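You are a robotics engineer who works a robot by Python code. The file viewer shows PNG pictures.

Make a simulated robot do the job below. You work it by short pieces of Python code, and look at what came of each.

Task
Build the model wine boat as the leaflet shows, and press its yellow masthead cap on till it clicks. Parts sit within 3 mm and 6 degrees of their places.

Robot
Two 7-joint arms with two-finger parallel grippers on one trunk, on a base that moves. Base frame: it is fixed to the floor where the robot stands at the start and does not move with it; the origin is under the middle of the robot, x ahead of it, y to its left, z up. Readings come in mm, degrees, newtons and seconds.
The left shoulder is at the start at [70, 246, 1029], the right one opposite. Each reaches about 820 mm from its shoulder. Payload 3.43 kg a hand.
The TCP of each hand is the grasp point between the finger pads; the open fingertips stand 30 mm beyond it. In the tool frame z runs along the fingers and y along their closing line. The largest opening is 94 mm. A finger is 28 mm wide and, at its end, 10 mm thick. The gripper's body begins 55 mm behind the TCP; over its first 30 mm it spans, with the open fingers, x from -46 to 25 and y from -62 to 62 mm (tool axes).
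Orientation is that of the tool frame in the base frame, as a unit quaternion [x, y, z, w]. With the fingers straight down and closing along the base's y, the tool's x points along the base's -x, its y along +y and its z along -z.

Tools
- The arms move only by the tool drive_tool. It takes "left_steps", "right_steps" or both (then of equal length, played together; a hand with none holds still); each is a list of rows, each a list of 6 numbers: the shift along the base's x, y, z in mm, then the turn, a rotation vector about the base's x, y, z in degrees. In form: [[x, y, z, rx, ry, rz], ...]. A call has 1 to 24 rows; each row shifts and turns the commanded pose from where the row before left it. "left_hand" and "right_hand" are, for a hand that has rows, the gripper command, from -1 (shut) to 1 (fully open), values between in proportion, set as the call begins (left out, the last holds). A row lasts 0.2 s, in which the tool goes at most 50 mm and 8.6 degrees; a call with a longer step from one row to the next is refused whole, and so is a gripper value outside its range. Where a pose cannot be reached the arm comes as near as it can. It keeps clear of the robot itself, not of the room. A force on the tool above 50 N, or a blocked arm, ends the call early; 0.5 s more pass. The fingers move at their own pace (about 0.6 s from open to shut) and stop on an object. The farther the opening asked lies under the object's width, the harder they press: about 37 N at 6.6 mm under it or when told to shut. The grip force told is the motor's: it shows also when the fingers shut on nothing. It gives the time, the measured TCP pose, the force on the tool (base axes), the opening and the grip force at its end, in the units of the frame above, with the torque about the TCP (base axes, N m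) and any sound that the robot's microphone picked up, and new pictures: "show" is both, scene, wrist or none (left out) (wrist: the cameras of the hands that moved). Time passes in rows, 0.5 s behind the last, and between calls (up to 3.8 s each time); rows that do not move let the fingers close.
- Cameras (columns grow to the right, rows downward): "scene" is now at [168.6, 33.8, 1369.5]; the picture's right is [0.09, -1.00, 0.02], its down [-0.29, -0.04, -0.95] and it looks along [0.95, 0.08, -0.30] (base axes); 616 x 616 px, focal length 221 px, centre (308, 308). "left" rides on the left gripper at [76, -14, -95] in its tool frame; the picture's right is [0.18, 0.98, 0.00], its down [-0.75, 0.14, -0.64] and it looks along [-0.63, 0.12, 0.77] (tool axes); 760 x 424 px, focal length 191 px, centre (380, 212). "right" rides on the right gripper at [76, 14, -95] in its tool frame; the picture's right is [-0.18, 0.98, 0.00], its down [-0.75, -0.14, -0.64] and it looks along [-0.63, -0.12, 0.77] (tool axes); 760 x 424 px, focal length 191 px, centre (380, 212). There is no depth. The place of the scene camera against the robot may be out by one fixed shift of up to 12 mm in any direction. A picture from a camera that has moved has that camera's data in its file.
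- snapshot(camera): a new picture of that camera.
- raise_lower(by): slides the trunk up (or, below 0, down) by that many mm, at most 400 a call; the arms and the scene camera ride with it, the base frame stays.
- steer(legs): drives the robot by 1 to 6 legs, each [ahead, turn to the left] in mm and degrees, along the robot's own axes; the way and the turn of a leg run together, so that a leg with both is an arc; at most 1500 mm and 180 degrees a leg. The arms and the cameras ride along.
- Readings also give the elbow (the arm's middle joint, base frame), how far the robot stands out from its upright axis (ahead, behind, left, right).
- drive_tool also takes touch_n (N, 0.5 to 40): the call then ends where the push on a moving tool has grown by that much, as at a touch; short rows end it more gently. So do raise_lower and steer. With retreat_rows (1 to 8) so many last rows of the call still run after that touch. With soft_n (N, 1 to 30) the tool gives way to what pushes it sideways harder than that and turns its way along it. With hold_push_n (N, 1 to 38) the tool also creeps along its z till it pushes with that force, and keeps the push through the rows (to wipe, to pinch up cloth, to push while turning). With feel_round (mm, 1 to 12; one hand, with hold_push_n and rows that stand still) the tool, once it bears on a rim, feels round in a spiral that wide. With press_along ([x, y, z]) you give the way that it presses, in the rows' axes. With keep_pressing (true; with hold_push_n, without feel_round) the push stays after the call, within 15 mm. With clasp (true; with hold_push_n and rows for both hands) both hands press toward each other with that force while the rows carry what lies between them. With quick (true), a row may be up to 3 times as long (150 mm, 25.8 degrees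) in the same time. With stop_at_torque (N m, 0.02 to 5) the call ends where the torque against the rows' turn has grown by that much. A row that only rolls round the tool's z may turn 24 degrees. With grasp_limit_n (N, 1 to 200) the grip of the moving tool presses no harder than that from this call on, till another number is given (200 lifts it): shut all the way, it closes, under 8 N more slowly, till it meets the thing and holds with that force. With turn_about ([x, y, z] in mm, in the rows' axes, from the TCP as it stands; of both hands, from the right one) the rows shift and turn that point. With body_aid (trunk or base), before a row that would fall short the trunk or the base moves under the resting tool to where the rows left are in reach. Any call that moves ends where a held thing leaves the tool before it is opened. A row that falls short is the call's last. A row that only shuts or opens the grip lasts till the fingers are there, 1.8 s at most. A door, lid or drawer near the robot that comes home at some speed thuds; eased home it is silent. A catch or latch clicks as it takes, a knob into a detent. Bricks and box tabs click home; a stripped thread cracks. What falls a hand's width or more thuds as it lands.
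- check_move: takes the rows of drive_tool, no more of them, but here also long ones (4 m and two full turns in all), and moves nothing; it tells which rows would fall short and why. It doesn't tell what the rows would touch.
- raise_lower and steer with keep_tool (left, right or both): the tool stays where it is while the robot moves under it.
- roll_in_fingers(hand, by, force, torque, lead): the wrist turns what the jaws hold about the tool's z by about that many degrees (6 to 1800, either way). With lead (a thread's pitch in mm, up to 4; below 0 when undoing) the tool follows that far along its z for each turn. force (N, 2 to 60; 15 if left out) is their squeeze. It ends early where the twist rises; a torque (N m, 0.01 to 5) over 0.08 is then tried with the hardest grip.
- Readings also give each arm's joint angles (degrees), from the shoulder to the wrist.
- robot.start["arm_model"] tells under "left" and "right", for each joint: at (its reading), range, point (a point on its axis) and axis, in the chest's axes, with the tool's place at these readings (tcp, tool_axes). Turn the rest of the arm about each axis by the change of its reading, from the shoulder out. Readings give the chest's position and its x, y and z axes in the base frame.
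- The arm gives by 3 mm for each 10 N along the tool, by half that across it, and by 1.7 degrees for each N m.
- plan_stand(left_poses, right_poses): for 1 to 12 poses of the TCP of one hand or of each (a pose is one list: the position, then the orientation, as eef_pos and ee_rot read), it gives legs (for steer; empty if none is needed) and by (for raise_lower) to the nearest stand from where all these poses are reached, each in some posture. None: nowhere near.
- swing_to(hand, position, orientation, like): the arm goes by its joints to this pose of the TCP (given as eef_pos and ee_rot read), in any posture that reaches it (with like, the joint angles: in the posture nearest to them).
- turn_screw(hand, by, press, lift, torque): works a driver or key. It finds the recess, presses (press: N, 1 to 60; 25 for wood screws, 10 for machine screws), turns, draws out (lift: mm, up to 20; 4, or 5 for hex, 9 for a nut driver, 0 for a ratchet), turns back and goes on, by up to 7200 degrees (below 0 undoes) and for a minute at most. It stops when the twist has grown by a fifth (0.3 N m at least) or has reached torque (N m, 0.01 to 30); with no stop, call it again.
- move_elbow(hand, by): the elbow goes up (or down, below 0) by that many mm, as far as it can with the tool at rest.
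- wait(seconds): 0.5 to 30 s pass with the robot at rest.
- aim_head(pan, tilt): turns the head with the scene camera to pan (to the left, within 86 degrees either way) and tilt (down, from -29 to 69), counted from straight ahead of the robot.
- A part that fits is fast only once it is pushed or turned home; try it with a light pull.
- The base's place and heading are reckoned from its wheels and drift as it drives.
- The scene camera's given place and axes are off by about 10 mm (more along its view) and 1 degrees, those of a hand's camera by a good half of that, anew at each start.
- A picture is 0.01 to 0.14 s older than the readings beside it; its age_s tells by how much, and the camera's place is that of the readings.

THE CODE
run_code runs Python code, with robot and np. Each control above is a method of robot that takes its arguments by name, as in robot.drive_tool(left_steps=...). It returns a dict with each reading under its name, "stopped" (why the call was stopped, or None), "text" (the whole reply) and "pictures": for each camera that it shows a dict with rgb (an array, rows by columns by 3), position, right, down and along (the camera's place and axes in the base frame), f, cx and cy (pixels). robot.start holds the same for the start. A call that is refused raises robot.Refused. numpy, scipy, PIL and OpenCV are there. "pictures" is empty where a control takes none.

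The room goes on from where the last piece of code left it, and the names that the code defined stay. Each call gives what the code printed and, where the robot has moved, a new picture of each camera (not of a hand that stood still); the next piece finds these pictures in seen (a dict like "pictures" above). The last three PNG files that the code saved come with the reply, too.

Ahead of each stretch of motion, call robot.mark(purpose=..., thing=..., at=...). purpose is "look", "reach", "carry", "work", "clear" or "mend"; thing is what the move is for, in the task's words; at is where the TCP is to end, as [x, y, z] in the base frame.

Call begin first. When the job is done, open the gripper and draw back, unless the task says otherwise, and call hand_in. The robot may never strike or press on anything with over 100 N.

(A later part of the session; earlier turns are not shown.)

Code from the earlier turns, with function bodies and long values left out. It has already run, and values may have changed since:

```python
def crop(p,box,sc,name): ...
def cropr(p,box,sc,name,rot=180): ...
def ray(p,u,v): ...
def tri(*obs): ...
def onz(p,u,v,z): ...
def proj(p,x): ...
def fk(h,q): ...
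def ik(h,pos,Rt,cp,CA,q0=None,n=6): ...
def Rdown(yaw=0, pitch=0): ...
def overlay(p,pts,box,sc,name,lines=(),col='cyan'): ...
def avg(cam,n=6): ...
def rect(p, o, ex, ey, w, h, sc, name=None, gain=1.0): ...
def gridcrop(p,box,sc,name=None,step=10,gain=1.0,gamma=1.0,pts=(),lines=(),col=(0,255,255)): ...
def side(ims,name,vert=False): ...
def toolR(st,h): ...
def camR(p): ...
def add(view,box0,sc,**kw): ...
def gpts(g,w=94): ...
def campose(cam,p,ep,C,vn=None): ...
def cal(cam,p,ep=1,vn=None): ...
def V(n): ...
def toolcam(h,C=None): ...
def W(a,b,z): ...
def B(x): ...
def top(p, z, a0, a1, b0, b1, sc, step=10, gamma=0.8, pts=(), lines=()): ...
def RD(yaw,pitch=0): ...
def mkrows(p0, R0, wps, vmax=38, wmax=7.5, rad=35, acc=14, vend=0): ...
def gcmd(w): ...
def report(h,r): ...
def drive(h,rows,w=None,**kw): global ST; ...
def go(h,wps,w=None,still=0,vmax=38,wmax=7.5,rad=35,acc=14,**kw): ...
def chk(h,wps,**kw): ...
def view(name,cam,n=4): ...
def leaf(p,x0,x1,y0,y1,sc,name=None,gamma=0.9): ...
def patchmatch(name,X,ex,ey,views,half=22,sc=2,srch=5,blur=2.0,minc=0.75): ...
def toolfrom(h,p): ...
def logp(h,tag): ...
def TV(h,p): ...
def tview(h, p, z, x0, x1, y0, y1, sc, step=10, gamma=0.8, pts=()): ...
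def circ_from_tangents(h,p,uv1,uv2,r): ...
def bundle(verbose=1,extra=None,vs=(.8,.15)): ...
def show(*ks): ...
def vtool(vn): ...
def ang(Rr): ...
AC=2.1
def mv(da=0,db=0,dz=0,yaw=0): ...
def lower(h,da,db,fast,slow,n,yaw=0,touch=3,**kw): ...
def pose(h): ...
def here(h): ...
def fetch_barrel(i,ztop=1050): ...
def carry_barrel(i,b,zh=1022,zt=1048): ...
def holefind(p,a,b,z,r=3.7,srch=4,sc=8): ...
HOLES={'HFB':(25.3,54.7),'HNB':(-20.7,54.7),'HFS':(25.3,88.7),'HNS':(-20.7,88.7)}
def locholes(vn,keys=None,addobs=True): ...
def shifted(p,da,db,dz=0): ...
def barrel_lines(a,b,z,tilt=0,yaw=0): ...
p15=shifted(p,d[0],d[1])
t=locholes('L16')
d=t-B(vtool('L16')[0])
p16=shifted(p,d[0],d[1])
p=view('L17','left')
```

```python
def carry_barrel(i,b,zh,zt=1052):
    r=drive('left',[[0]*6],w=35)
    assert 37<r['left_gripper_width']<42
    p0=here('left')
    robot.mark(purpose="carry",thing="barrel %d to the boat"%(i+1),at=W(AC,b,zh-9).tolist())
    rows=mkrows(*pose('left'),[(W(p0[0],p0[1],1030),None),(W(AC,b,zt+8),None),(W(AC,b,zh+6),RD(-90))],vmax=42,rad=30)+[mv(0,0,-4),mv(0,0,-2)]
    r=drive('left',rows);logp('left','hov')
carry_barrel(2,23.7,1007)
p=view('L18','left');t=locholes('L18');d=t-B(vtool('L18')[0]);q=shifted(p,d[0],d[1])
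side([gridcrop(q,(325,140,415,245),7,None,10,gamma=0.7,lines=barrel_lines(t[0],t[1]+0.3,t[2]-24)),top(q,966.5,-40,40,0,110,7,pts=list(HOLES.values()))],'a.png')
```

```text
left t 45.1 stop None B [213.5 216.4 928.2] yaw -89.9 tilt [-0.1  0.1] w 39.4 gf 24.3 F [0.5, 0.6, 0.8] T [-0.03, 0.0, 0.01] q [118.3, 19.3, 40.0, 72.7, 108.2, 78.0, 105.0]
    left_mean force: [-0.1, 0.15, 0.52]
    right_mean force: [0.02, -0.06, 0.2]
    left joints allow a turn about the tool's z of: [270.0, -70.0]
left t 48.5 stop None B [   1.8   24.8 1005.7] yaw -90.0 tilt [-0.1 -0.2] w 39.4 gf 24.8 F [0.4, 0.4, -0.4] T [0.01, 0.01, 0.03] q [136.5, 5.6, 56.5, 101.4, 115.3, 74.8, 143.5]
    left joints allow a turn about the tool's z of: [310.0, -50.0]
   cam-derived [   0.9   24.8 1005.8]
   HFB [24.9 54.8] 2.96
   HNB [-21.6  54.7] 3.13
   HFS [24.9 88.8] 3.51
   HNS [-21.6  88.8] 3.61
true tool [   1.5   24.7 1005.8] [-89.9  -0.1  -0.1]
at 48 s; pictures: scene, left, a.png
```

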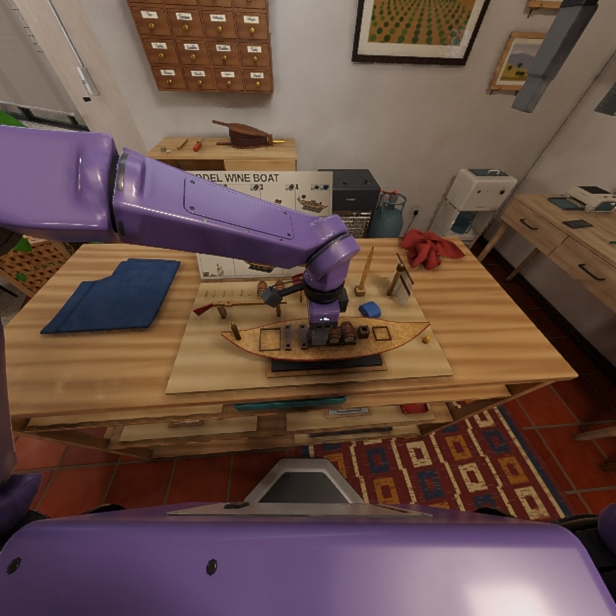

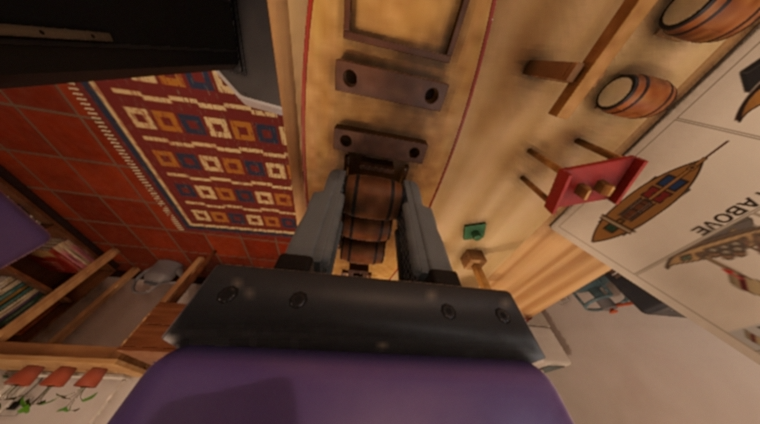

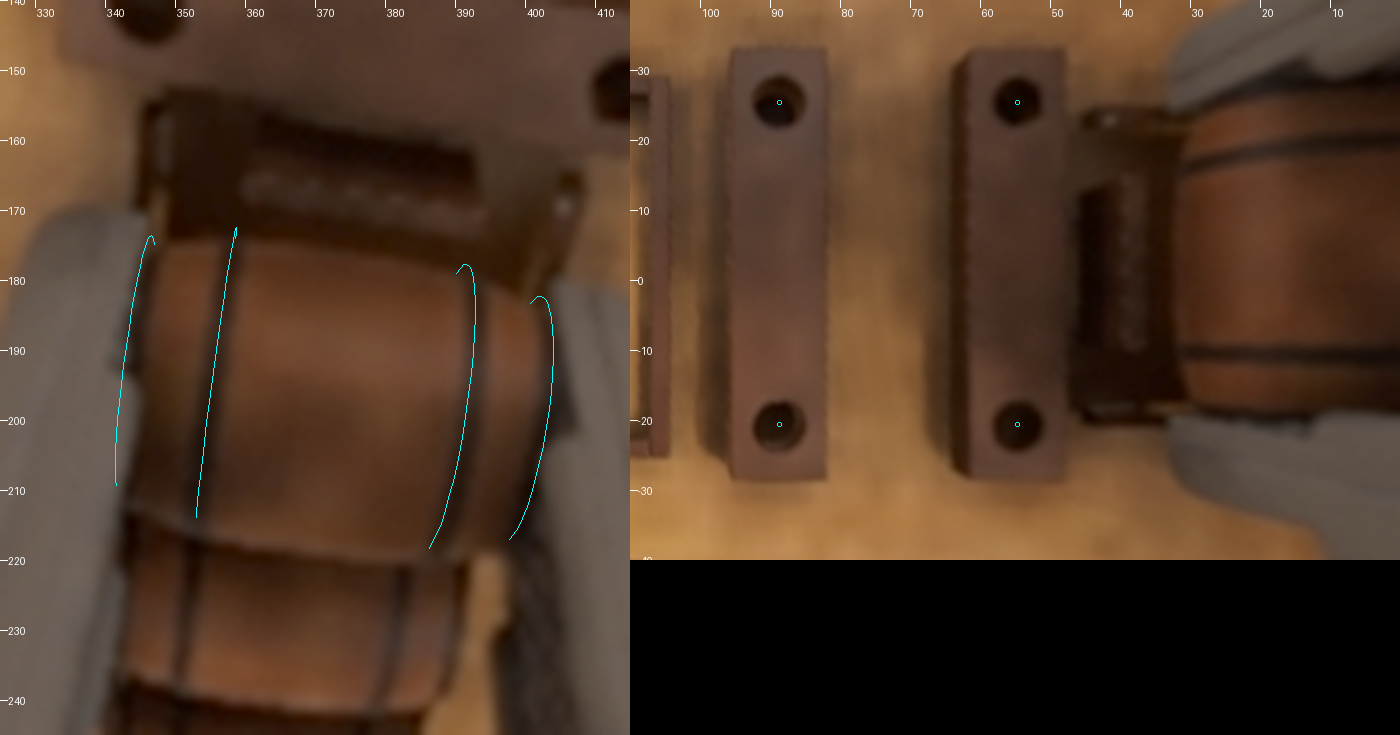

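```python
r=drive('left',[mv(0.1,-0.2,-1.5)]+[mv(0,0,-1.5)]*7,touch_n=3);logp('left','set3')
p=view('L19','left');t=locholes('L19');d=t-B(vtool('L19')[0]);q=shifted(p,d[0],d[1])
side([gridcrop(q,(325,140,415,245),6,None,10,gamma=0.7,lines=barrel_lines(2.1,24,973))],'a.png')
```

```text
left t 50.3 stop stopped in row 7 (left hand): the force on the tool changed by as much as was asked; the commanded pose now lies on the row's line, as far along as the tool got B [  2.1  23.5 998.9] yaw -90.0 tilt [ 0.  -0.1] w 39.4 gf 24.9 F [1.9, 1.6, -0.5] T [0.04, -0.06, 0.02] q [136.0, 5.2, 56.3, 101.7, 114.9, 73.8, 144.4]
    left joints allow a turn about the tool's z of: [320.0, -30.0]
    stopped in row 7 (left hand): the force on the tool changed by as much as was asked; the commanded pose now lies on the row's line, as far along as the tool got
   cam-derived [  2.   24.3 998.7]
   HFB [26.6 54.3] 3.01
   HNB [-20.   54.3] 3.11
   HFS [26.6 88.6] 3.58
   HNS [-20.   88.4] 3.84
true tool [  1.   24.6 998.7] [-89.9   0.1   0. ]
at 50 s; pictures: scene, left, a.png
```

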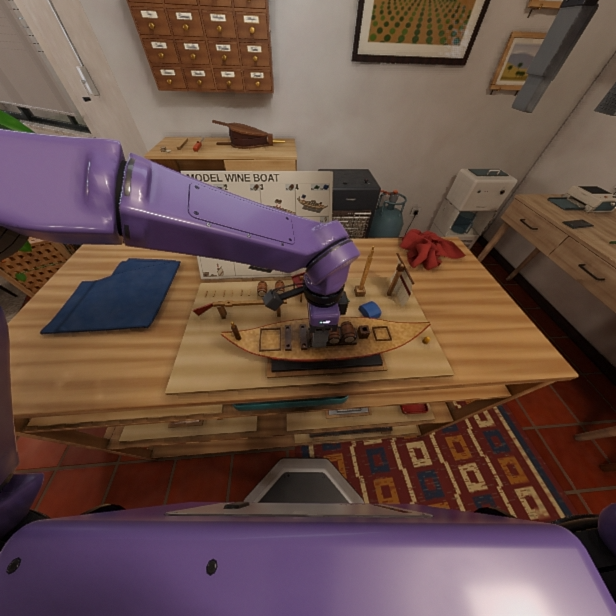

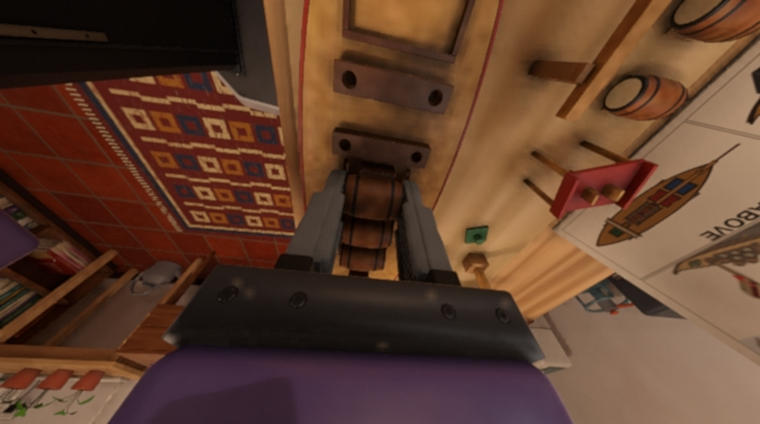

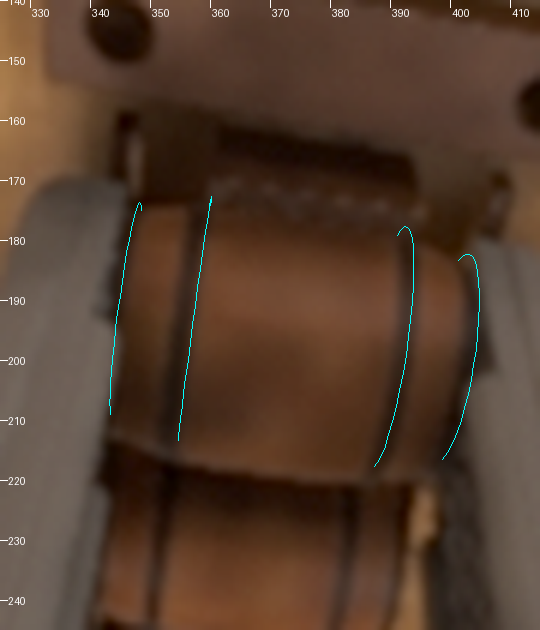

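```python
robot.mark(purpose="clear",thing="barrel 3",at=W(AC,24,1048).tolist())
r=drive('left',[[0]*6],w=56)
p=view('L20','left');t=locholes('L20');d=t-B(vtool('L20')[0]);q=shifted(p,d[0],d[1])
side([gridcrop(q,(325,140,415,275),6,None,10,gamma=0.7,lines=barrel_lines(2.1,24,973)+barrel_lines(2.1,-10,973)+barrel_lines(2.1,-44,973))],'a.png')
```

```text
left t 51.1 stop None B [  1.5  23.9 998. ] yaw -90.1 tilt [ 0.1 -0.2] w 56.5 gf 0.1 F [0.3, -0.4, -0.2] T [-0.01, 0.0, -0.02] q [135.8, 5.2, 56.3, 101.6, 114.9, 73.7, 144.4]
    left_mean force: [0.29, 0.43, -0.3]
    right_mean force: [0.34, -0.04, 0.34]
    left joints allow a turn about the tool's z of: [320.0, -30.0]
   HFB [24.9 55.3] 3.05
   HNB [-20.8  55.4] 2.75
   HFS [25.2 89.2] 3.52
   HNS [-20.8  89.2] 3.79
true tool [  0.8  23.3 997.5] [-90.1   0.1  -0.1]
at 51 s; pictures: scene, left, a.png
```

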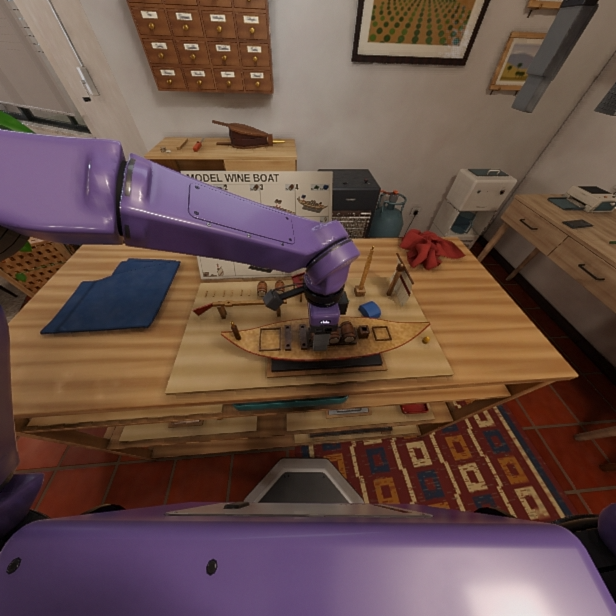

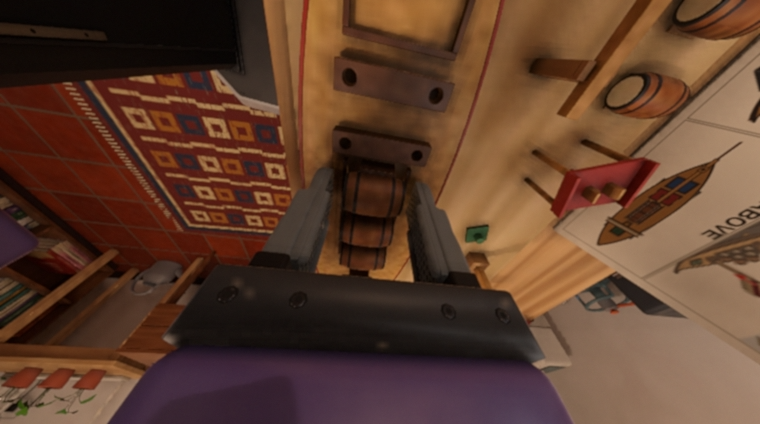

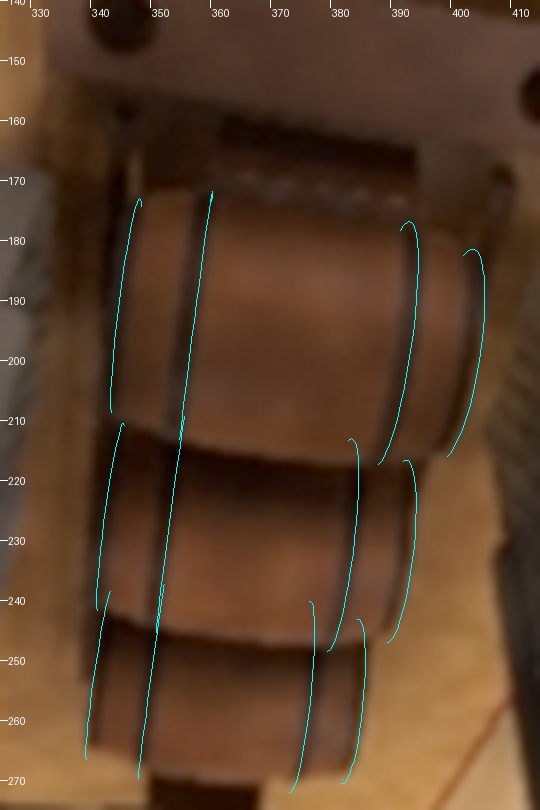

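```python
r=fetch_barrel(3,1048)
p=view('L21','left')
side([gridcrop(p,(300,140,440,270),4,None,10,gamma=0.7)],'a.png')
leaf(p,80,420,100,305,4,'b.png')
```

```text
left t 53.9 stop None B [213.  164.7 930.2] yaw -90.0 tilt [-0.1  0.1] w 56.5 gf 0.0 F [0.3, -0.1, 0.1] T [0.01, 0.0, 0.01] q [115.5, 13.2, 43.6, 67.9, 107.6, 80.4, 107.7]
    left joints allow a turn about the tool's z of: [280.0, -70.0]
at 54 s; pictures: scene, left, a.png, b.png
```

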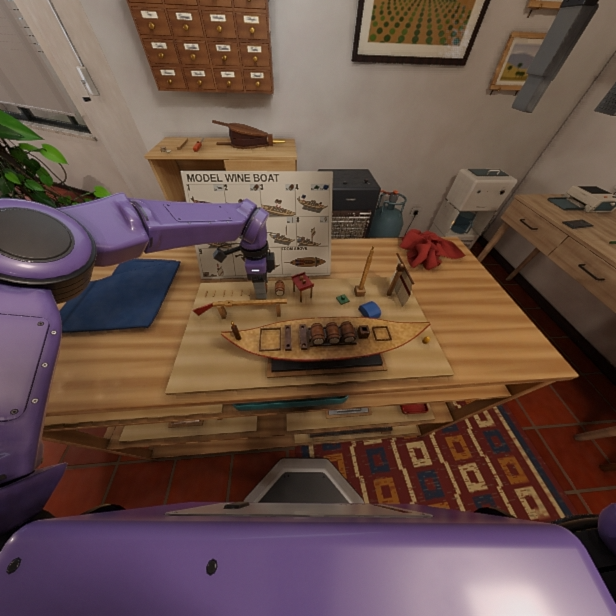

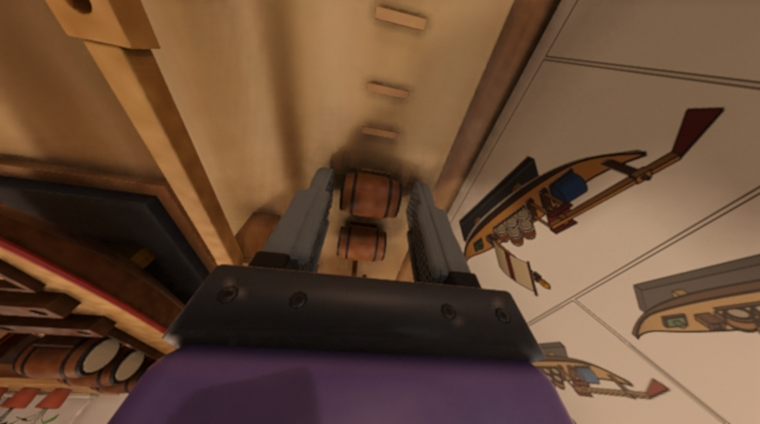

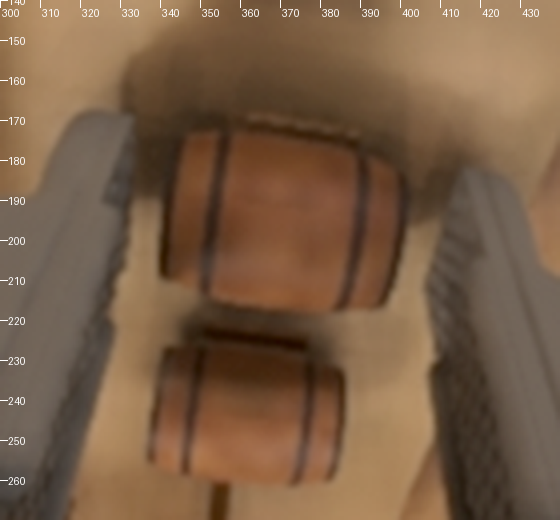

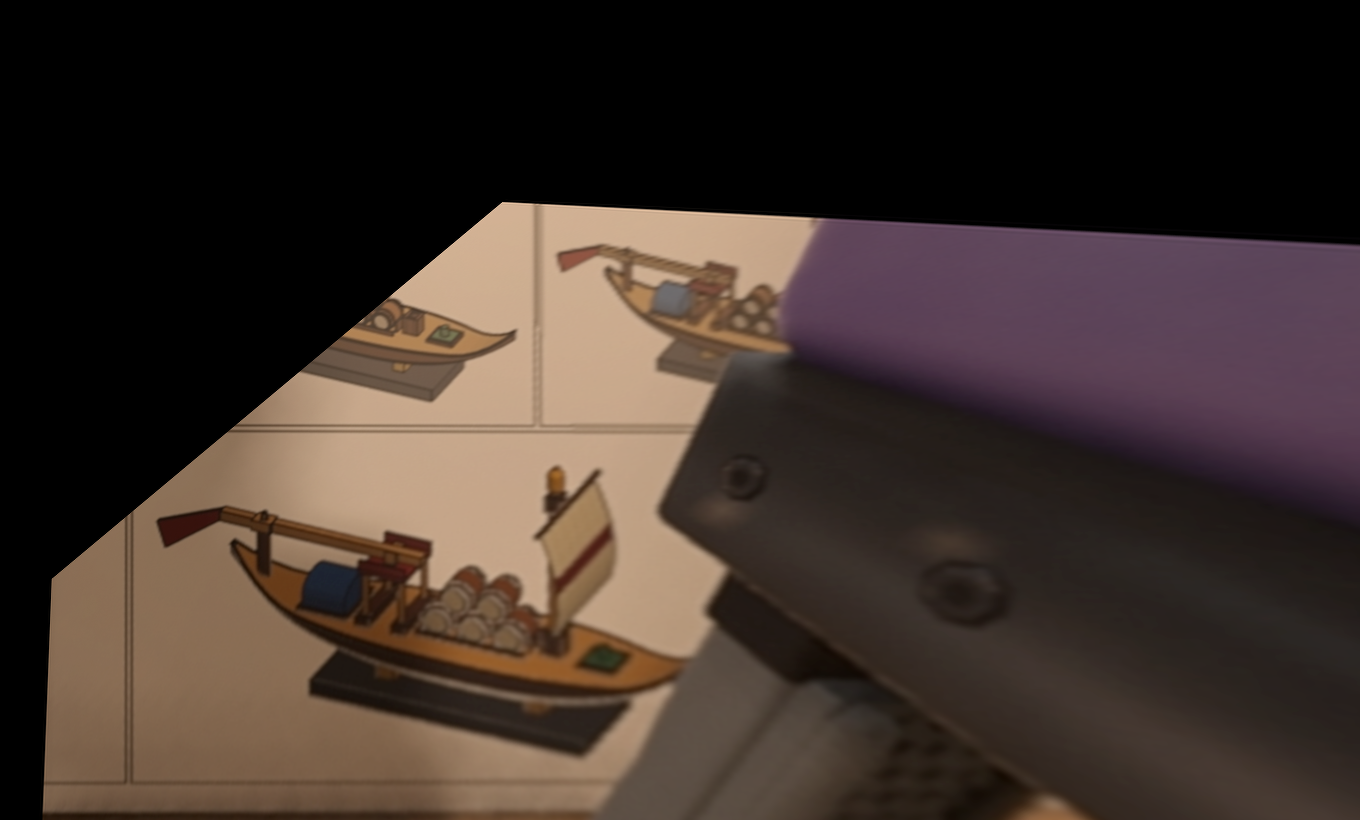

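```python
carry_barrel(3,-27.4,1031,1058)
p=view('L22','left');t=locholes('L22');d=t-B(vtool('L22')[0]);q=shifted(p,d[0],d[1])
side([gridcrop(q,(325,90,425,265),5,None,10,gamma=0.7,lines=barrel_lines(t[0],t[1]+0.3,t[2]-25.5)+barrel_lines(2.1,24,973)),top(q,966.5,-40,40,0,110,7,pts=list(HOLES.values()))],'a.png')
```

```text
left t 55.0 stop None B [213.2 165.1 929.6] yaw -90.0 tilt [-0.1 -0.2] w 39.3 gf 22.4 F [-0.1, -0.1, 0.7] T [-0.02, -0.01, 0.0] q [116.3, 12.4, 41.9, 67.9, 109.9, 79.4, 107.2]
    left_mean force: [0.07, -0.14, 0.53]
    right_mean force: [-0.04, -0.17, 0.07]
    left joints allow a turn about the tool's z of: [280.0, -70.0]
left t 58.9 stop None B [   4.   -27.8 1032.5] yaw -90.0 tilt [-0.2  0.3] w 39.3 gf 22.2 F [-0.5, -1.0, -0.1] T [0.02, -0.04, 0.02] q [135.7, -3.3, 59.7, 88.9, 117.3, 82.0, 139.9]
    left joints allow a turn about the tool's z of: [310.0, -40.0]
   cam-derived [   3.1  -27.  1031.4]
   HFB [24.9 56. ] 3.46
   HNB [-21.2  56. ] 3.06
true tool [   3.5  -28.2 1031.4] [-90.1  -0.2   0.5]
at 59 s; pictures: scene, left, a.png
```

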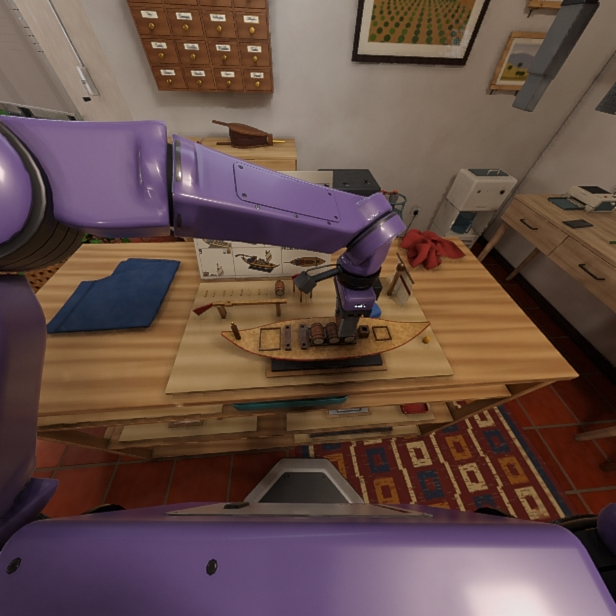

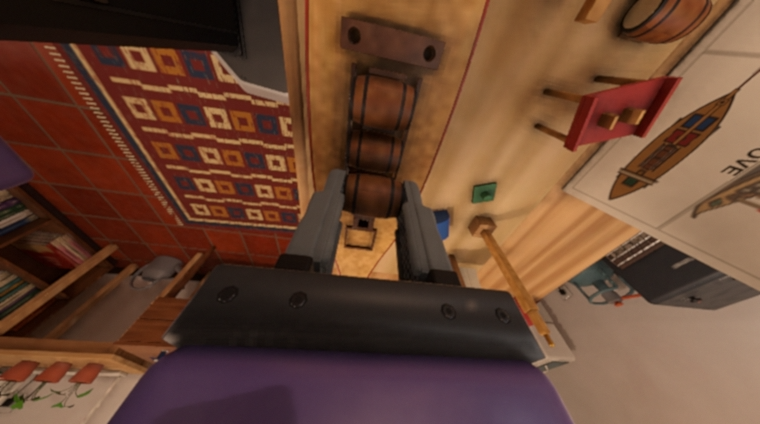

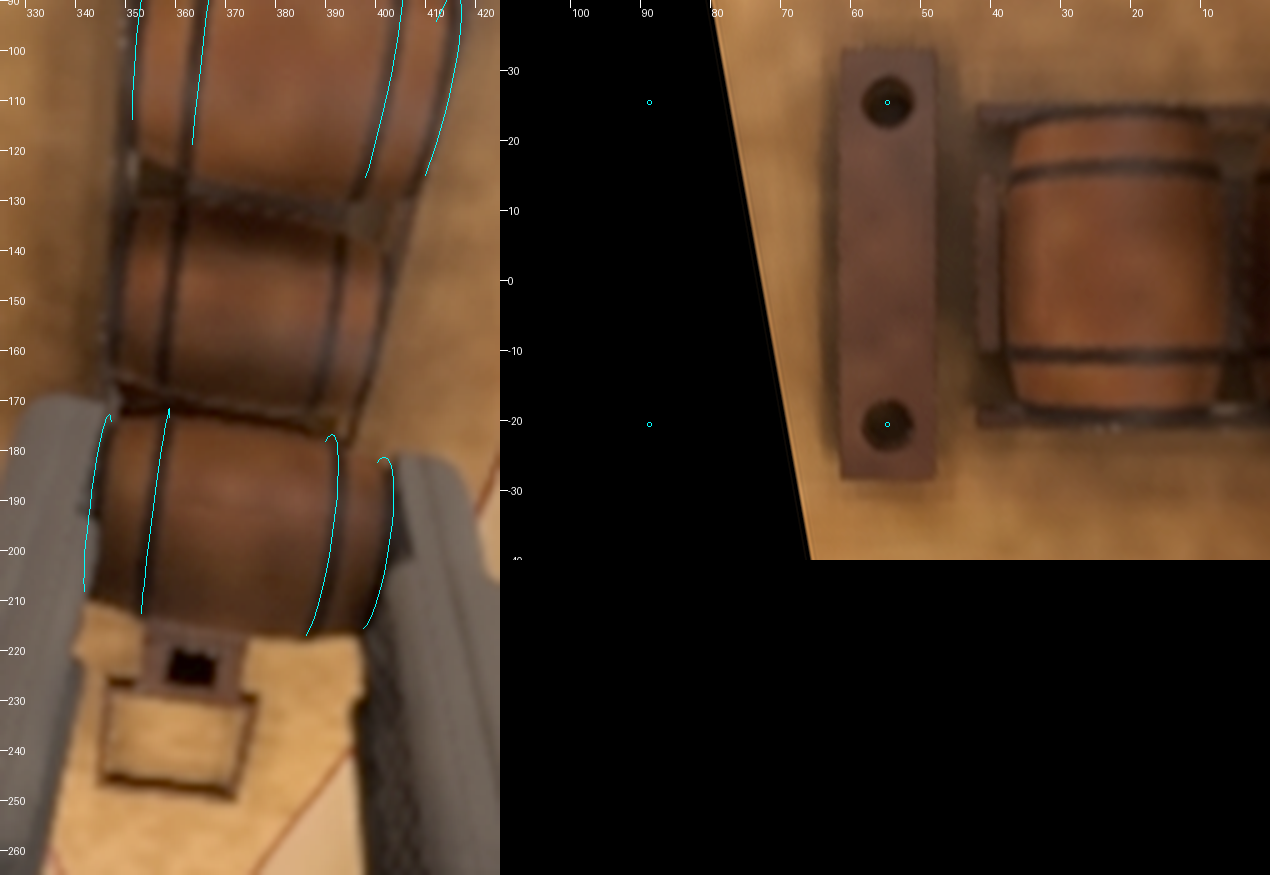

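```python
r=drive('left',[mv(-1.5,0.7,-1.5)]+[mv(0,0,-1.4)]*8,touch_n=2.5);logp('left','set4')
p=view('L23','left');t=locholes('L23');d=t-B(vtool('L23')[0]);q=shifted(p,d[0],d[1])
side([gridcrop(q,(325,120,425,245),6,None,10,gamma=0.7,lines=barrel_lines(2.1,-27,998.2))],'a.png')
```

```text
left t 61.0 stop stopped in row 8 (left hand): the force on the tool changed by as much as was asked; the commanded pose now lies on the row's line, as far along as the tool got B [   0.7  -27.6 1024.5] yaw -90.0 tilt [-0.1  0.3] w 39.3 gf 21.5 F [0.8, 0.5, 1.0] T [0.05, -0.02, 0.02] q [135.4, -3.4, 59.6, 90.0, 117.1, 80.7, 141.3]
    left joints allow a turn about the tool's z of: [310.0, -40.0]
    stopped in row 8 (left hand): the force on the tool changed by as much as was asked; the commanded pose now lies on the row's line, as far along as the tool got
   cam-derived [   0.3  -27.9 1024.9]
   HFB [25.3 55.1] 3.45
   HNB [-21.3  55.1] 3.04
true tool [   0.6  -28.3 1024.9] [-90.   -0.1   0.4]
at 61 s; pictures: scene, left, a.png
```

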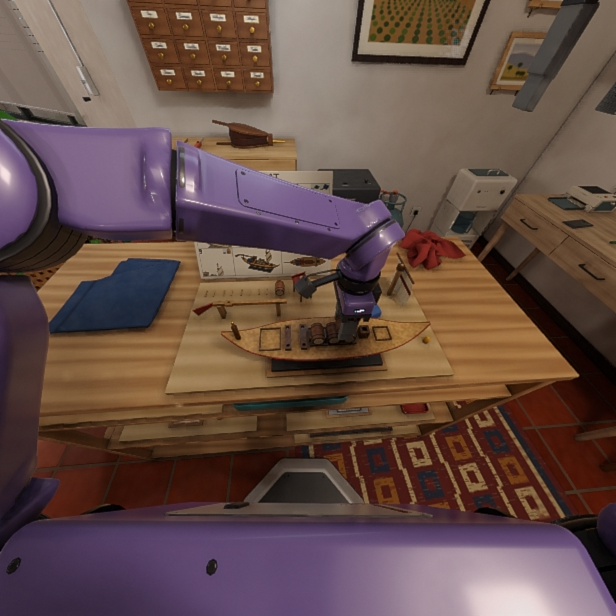

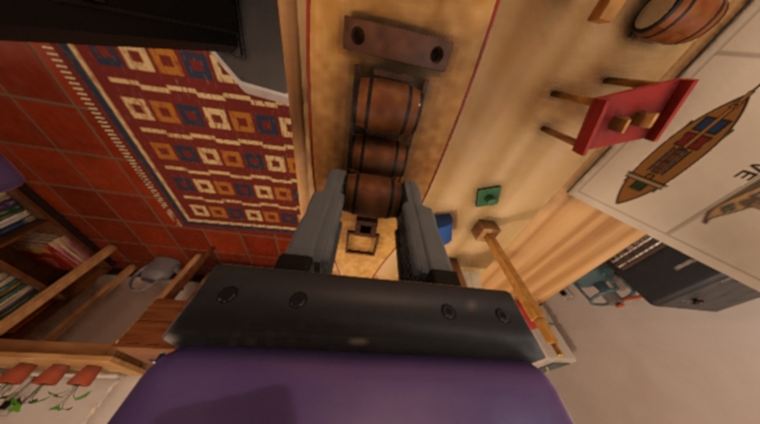

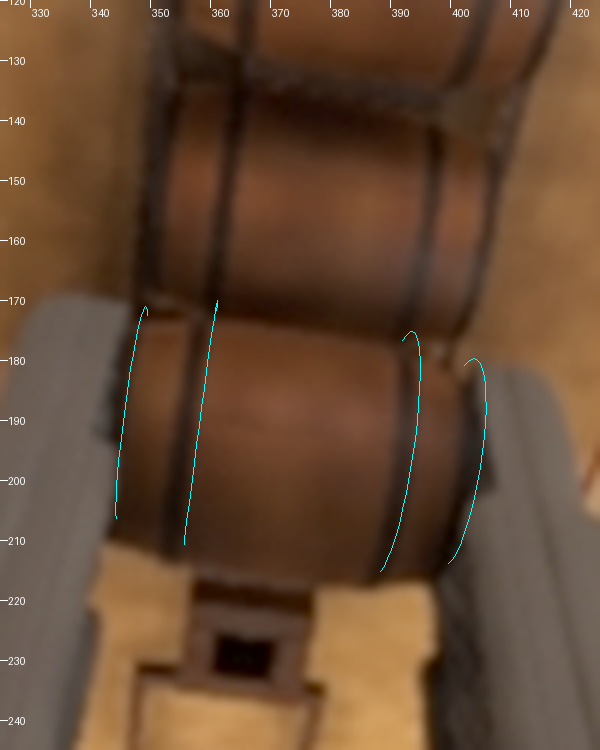

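```python
r=drive('left',[mv(1.0,0.5,0)])
robot.mark(purpose="clear",thing="barrel 4",at=W(AC,-27,1065).tolist())
r=drive('left',[[0]*6],w=56)
p=view('L24','left');t=locholes('L24');d=t-B(vtool('L24')[0]);q=shifted(p,d[0],d[1])
side([gridcrop(q,(325,120,425,245),6,None,10,gamma=0.7,lines=barrel_lines(2.1,-27,998.2)),top(q,998,-30,35,-55,35,8)],'a.png')
```

```text
left t 61.7 stop None B [   2.6  -27.6 1023.2] yaw -90.0 tilt [-0.2  0.3] w 39.3 gf 22.1 F [-1.0, 0.5, 0.4] T [0.01, 0.0, -0.01] q [135.1, -3.3, 59.5, 89.6, 117.0, 80.9, 140.8]
    left joints allow a turn about the tool's z of: [310.0, -40.0]
left t 62.4 stop None B [   3.1  -27.6 1023.2] yaw -90.1 tilt [-0.3  0.2] w 56.6 gf 0.0 F [-0.6, 0.3, -0.5] T [0.0, 0.01, -0.01] q [135.1, -3.1, 59.5, 89.9, 117.0, 80.6, 140.9]
    left_mean force: [-0.02, 0.09, 0.37]
    right_mean force: [-0.12, 0.06, -0.28]
    left joints allow a turn about the tool's z of: [310.0, -40.0]
   HFB [26.  54.1] 3.43
   HNB [-20.2  54.1] 3.16
true tool [   2.8  -27.1 1023.2] [-90.   -0.3   0.3]
at 62 s; pictures: scene, left, a.png
```

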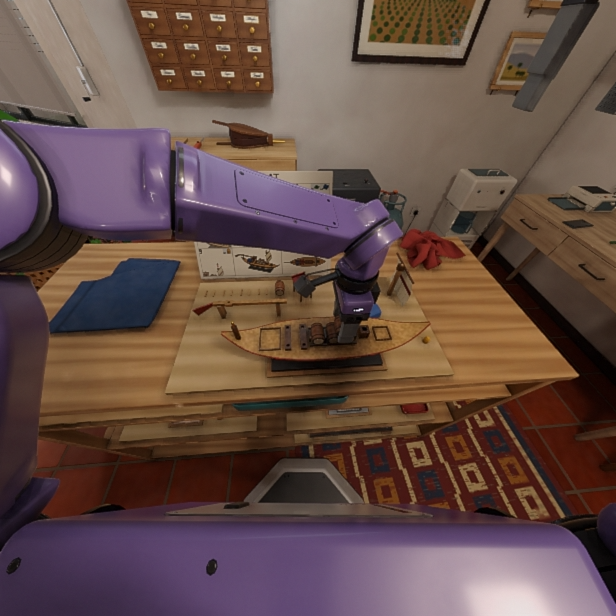

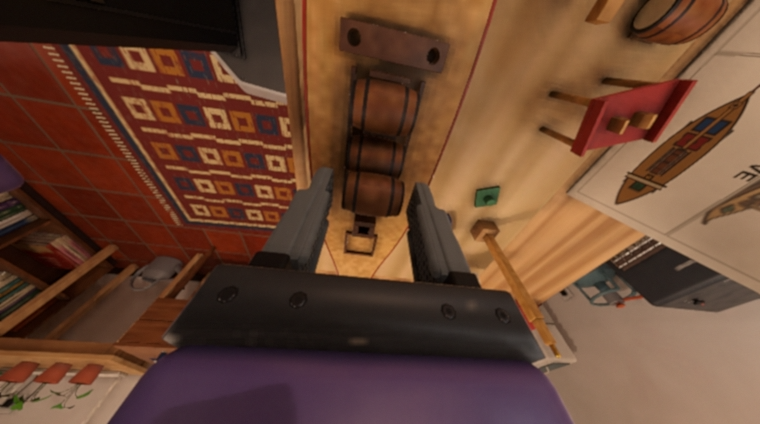

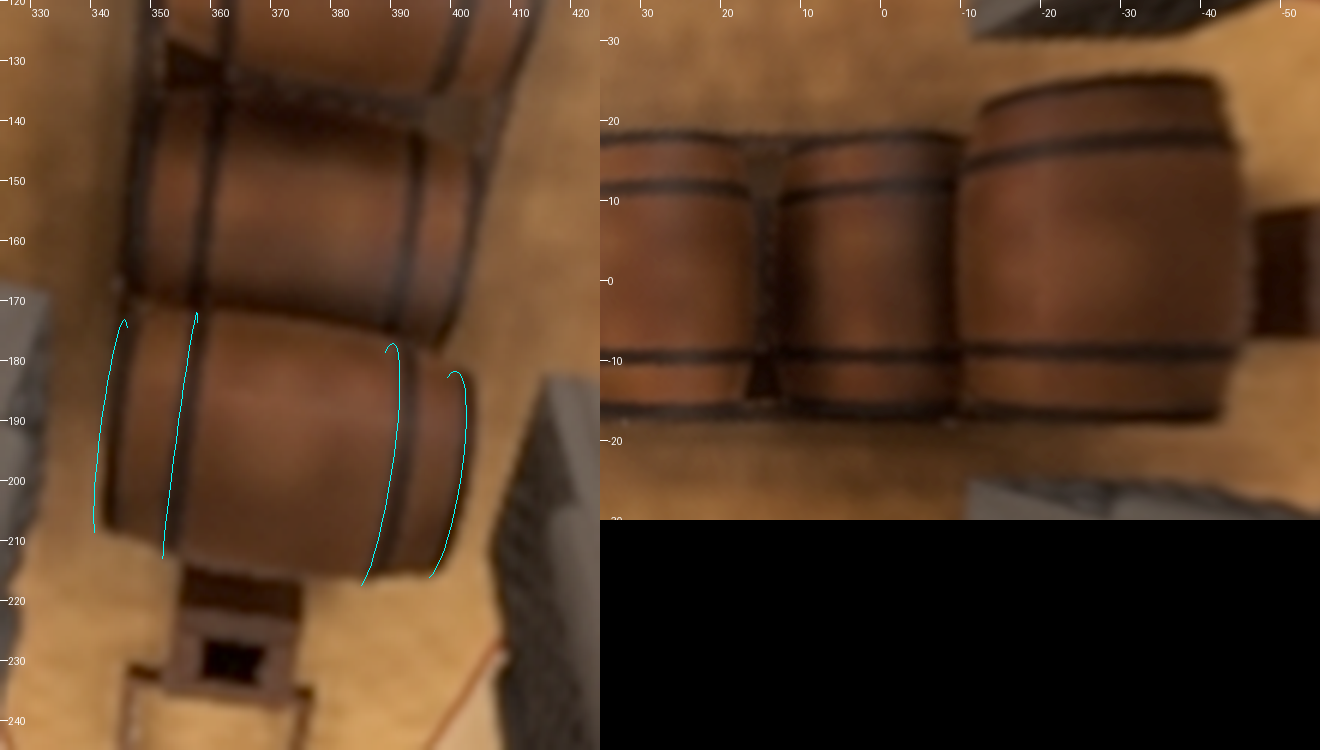

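```python
r=fetch_barrel(4,1072)
p=view('L25','left')
side([gridcrop(p,(300,140,440,280),5,None,10,gamma=0.7)],'a.png')
```

```text
left t 65.4 stop None B [214.9 111.8 930.4] yaw -90.0 tilt [-0.   0.1] w 56.6 gf 0.0 F [-0.5, 0.4, -0.2] T [0.0, 0.0, 0.01] q [112.9, 4.7, 44.2, 60.2, 110.0, 82.3, 108.5]
    left joints allow a turn about the tool's z of: [280.0, -70.0]
at 65 s; pictures: scene, left, a.png
```

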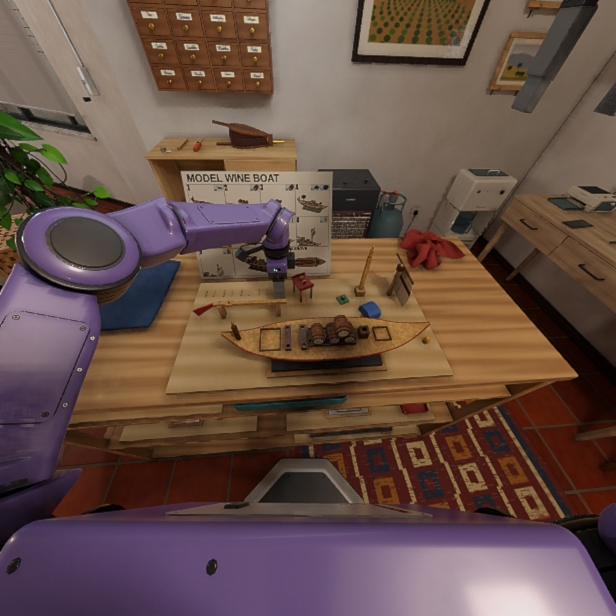

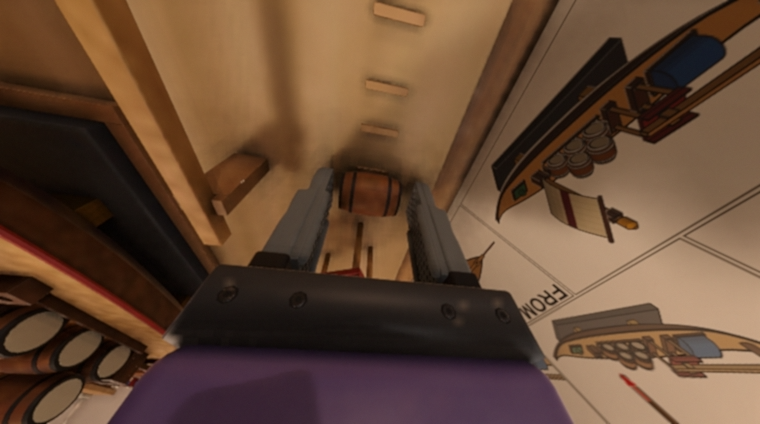

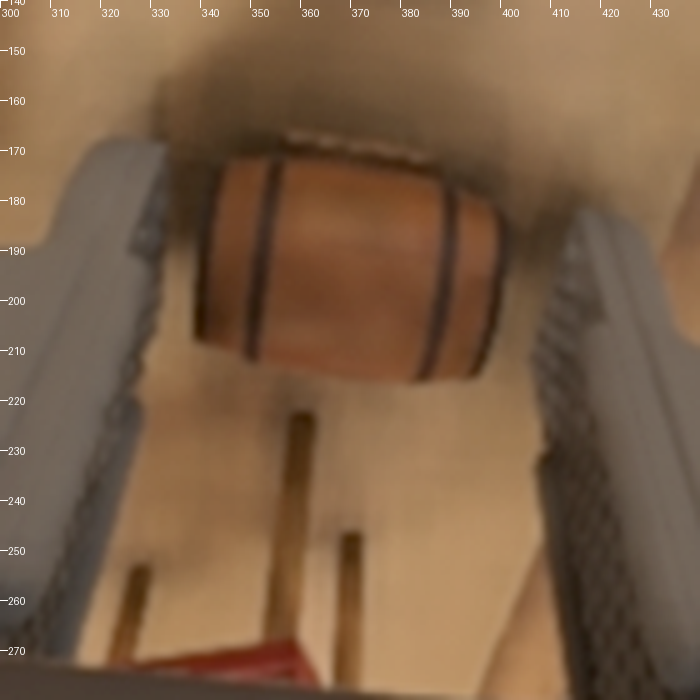

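```python
carry_barrel(4,7.3,1031.5,1058)
p=view('L26','left');t=locholes('L26');d=t-B(vtool('L26')[0]);q=shifted(p,d[0],d[1])
side([gridcrop(q,(325,120,425,265),5,None,10,gamma=0.7,lines=barrel_lines(t[0],t[1]+0.3,t[2]-25.5)+barrel_lines(2.1,24,973)),top(q,966.5,-40,40,0,110,7,pts=list(HOLES.values()))],'a.png')
```

```text
left t 66.3 stop None B [214.5 111.7 930.9] yaw -90.2 tilt [-0. -0.] w 39.4 gf 21.8 F [-0.9, 0.4, 0.3] T [-0.03, 0.02, 0.04] q [112.9, 4.9, 44.4, 60.2, 110.0, 82.3, 108.4]
    left_mean force: [0.03, 0.28, 0.12]
    right_mean force: [0.19, -0.07, -0.08]
    left joints allow a turn about the tool's z of: [280.0, -70.0]
left t 69.3 stop None B [  -0.2    5.7 1031.2] yaw -90.0 tilt [0.1 0.3] w 39.4 gf 22.1 F [-0.5, -1.1, 0.4] T [-0.04, 0.0, 0.01] q [137.4, 3.3, 59.1, 96.9, 115.6, 80.0, 141.3]
    left joints allow a turn about the tool's z of: [310.0, -50.0]
   cam-derived [  -0.7    5.8 1030.6]
   HFB [24.4 54.2] 3.06
   HNB [-21.6  54.1] 3.15
   HFS [24.4 88.1] 3.33
   HNS [-21.6  88.2] 3.41
true tool [   0.2    6.4 1030.6] [-90.    0.1   0.3]
at 69 s; pictures: scene, left, a.png
```

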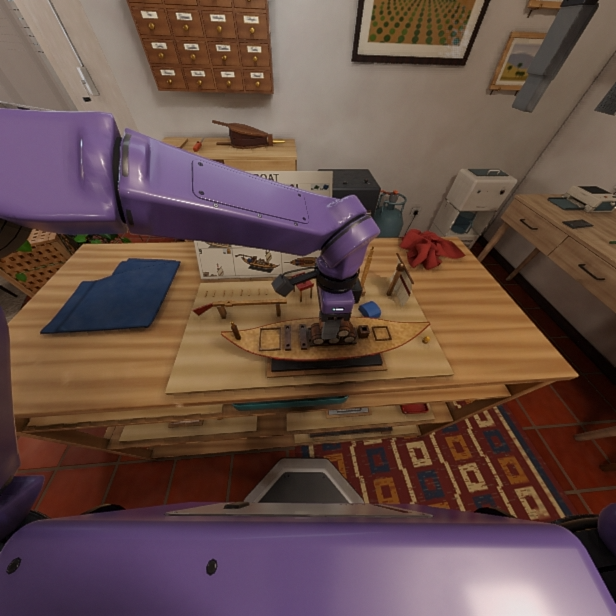

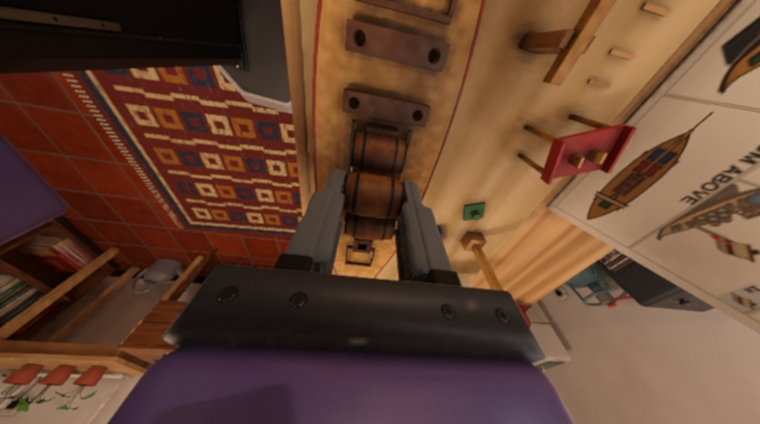

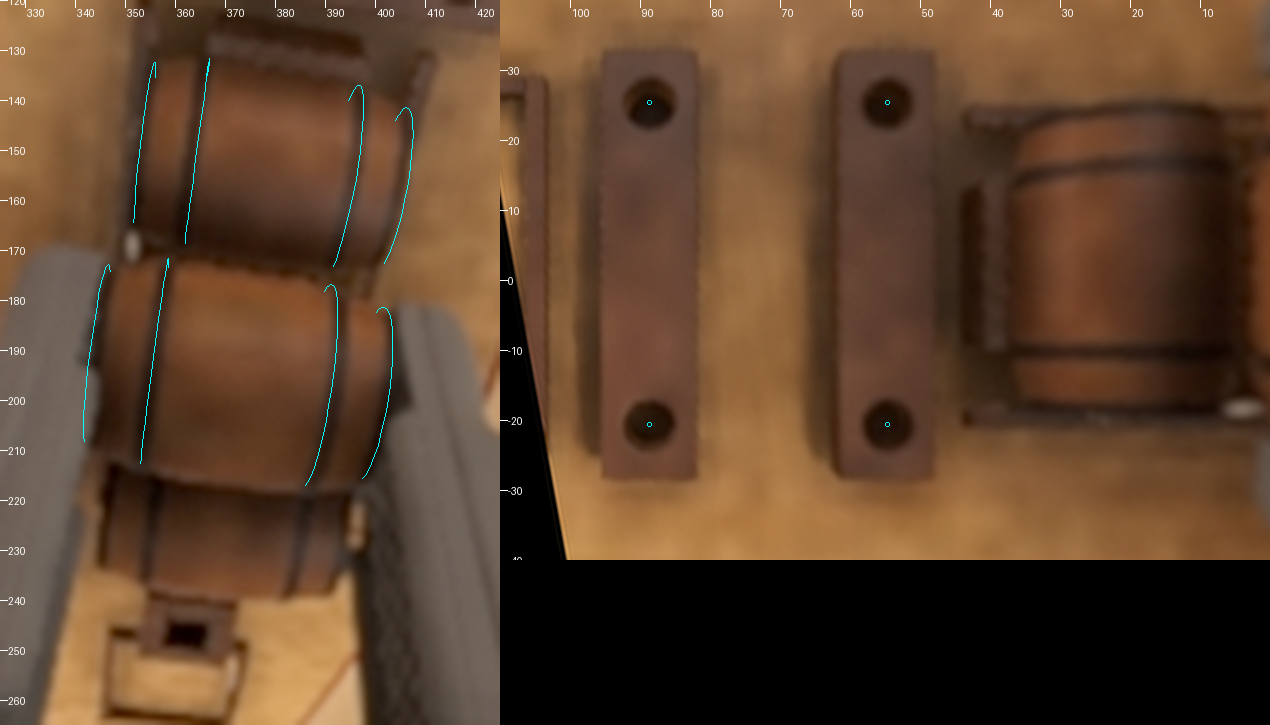

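```python
r=drive('left',[mv(1.2,0.3,-1.5)]+[mv(0,0,-1.4)]*8,touch_n=2.5)
p=view('L27','left');t=locholes('L27')
if abs(t[0]-1.8)<1.5 and abs(t[1]-6.8)<1.6 and t[2]<1027:
    robot.mark(purpose="clear",thing="barrel 5",at=W(AC,7,1080).tolist())
    r=drive('left',[[0]*6],w=56)
p=view('L28','left');t=locholes('L28');d=t-B(vtool('L28')[0]);q=shifted(p,d[0],d[1])
side([gridcrop(q,(325,120,425,265),6,None,10,gamma=0.7,lines=barrel_lines(2.1,-27,998.2)+barrel_lines(2.1,7,998.2)),top(q,998,-30,35,-55,35,8)],'a.png')
```

```text
left t 71.3 stop stopped in row 7 (left hand): the force on the tool changed by as much as was asked; the commanded pose now lies on the row's line, as far along as the tool got B [   1.8    8.3 1023.4] yaw -90.0 tilt [0.1 0.2] w 39.4 gf 22.1 F [0.0, -0.2, 0.9] T [-0.02, 0.02, 0.02] q [136.7, 3.4, 58.6, 97.3, 115.3, 79.0, 141.9]
    left joints allow a turn about the tool's z of: [310.0, -50.0]
    stopped in row 7 (left hand): the force on the tool changed by as much as was asked; the commanded pose now lies on the row's line, as far along as the tool got
   HFB [25.  54.3] 2.96
   HNB [-21.4  54.3] 3.1
   HFS [24.9 88.4] 3.29
   HNS [-21.3  88.4] 3.43
true tool [   2.     8.4 1023.4] [-90.    0.    0.3]
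   HFB [25.  54.3] 3.06
   HNB [-21.3  54.3] 3.2
   HFS [24.9 88.4] 3.38
   HNS [-21.3  88.4] 3.52
true tool [   2.     8.4 1023.4] [-90.    0.    0.3]
at 71 s; pictures: scene, left, a.png
```

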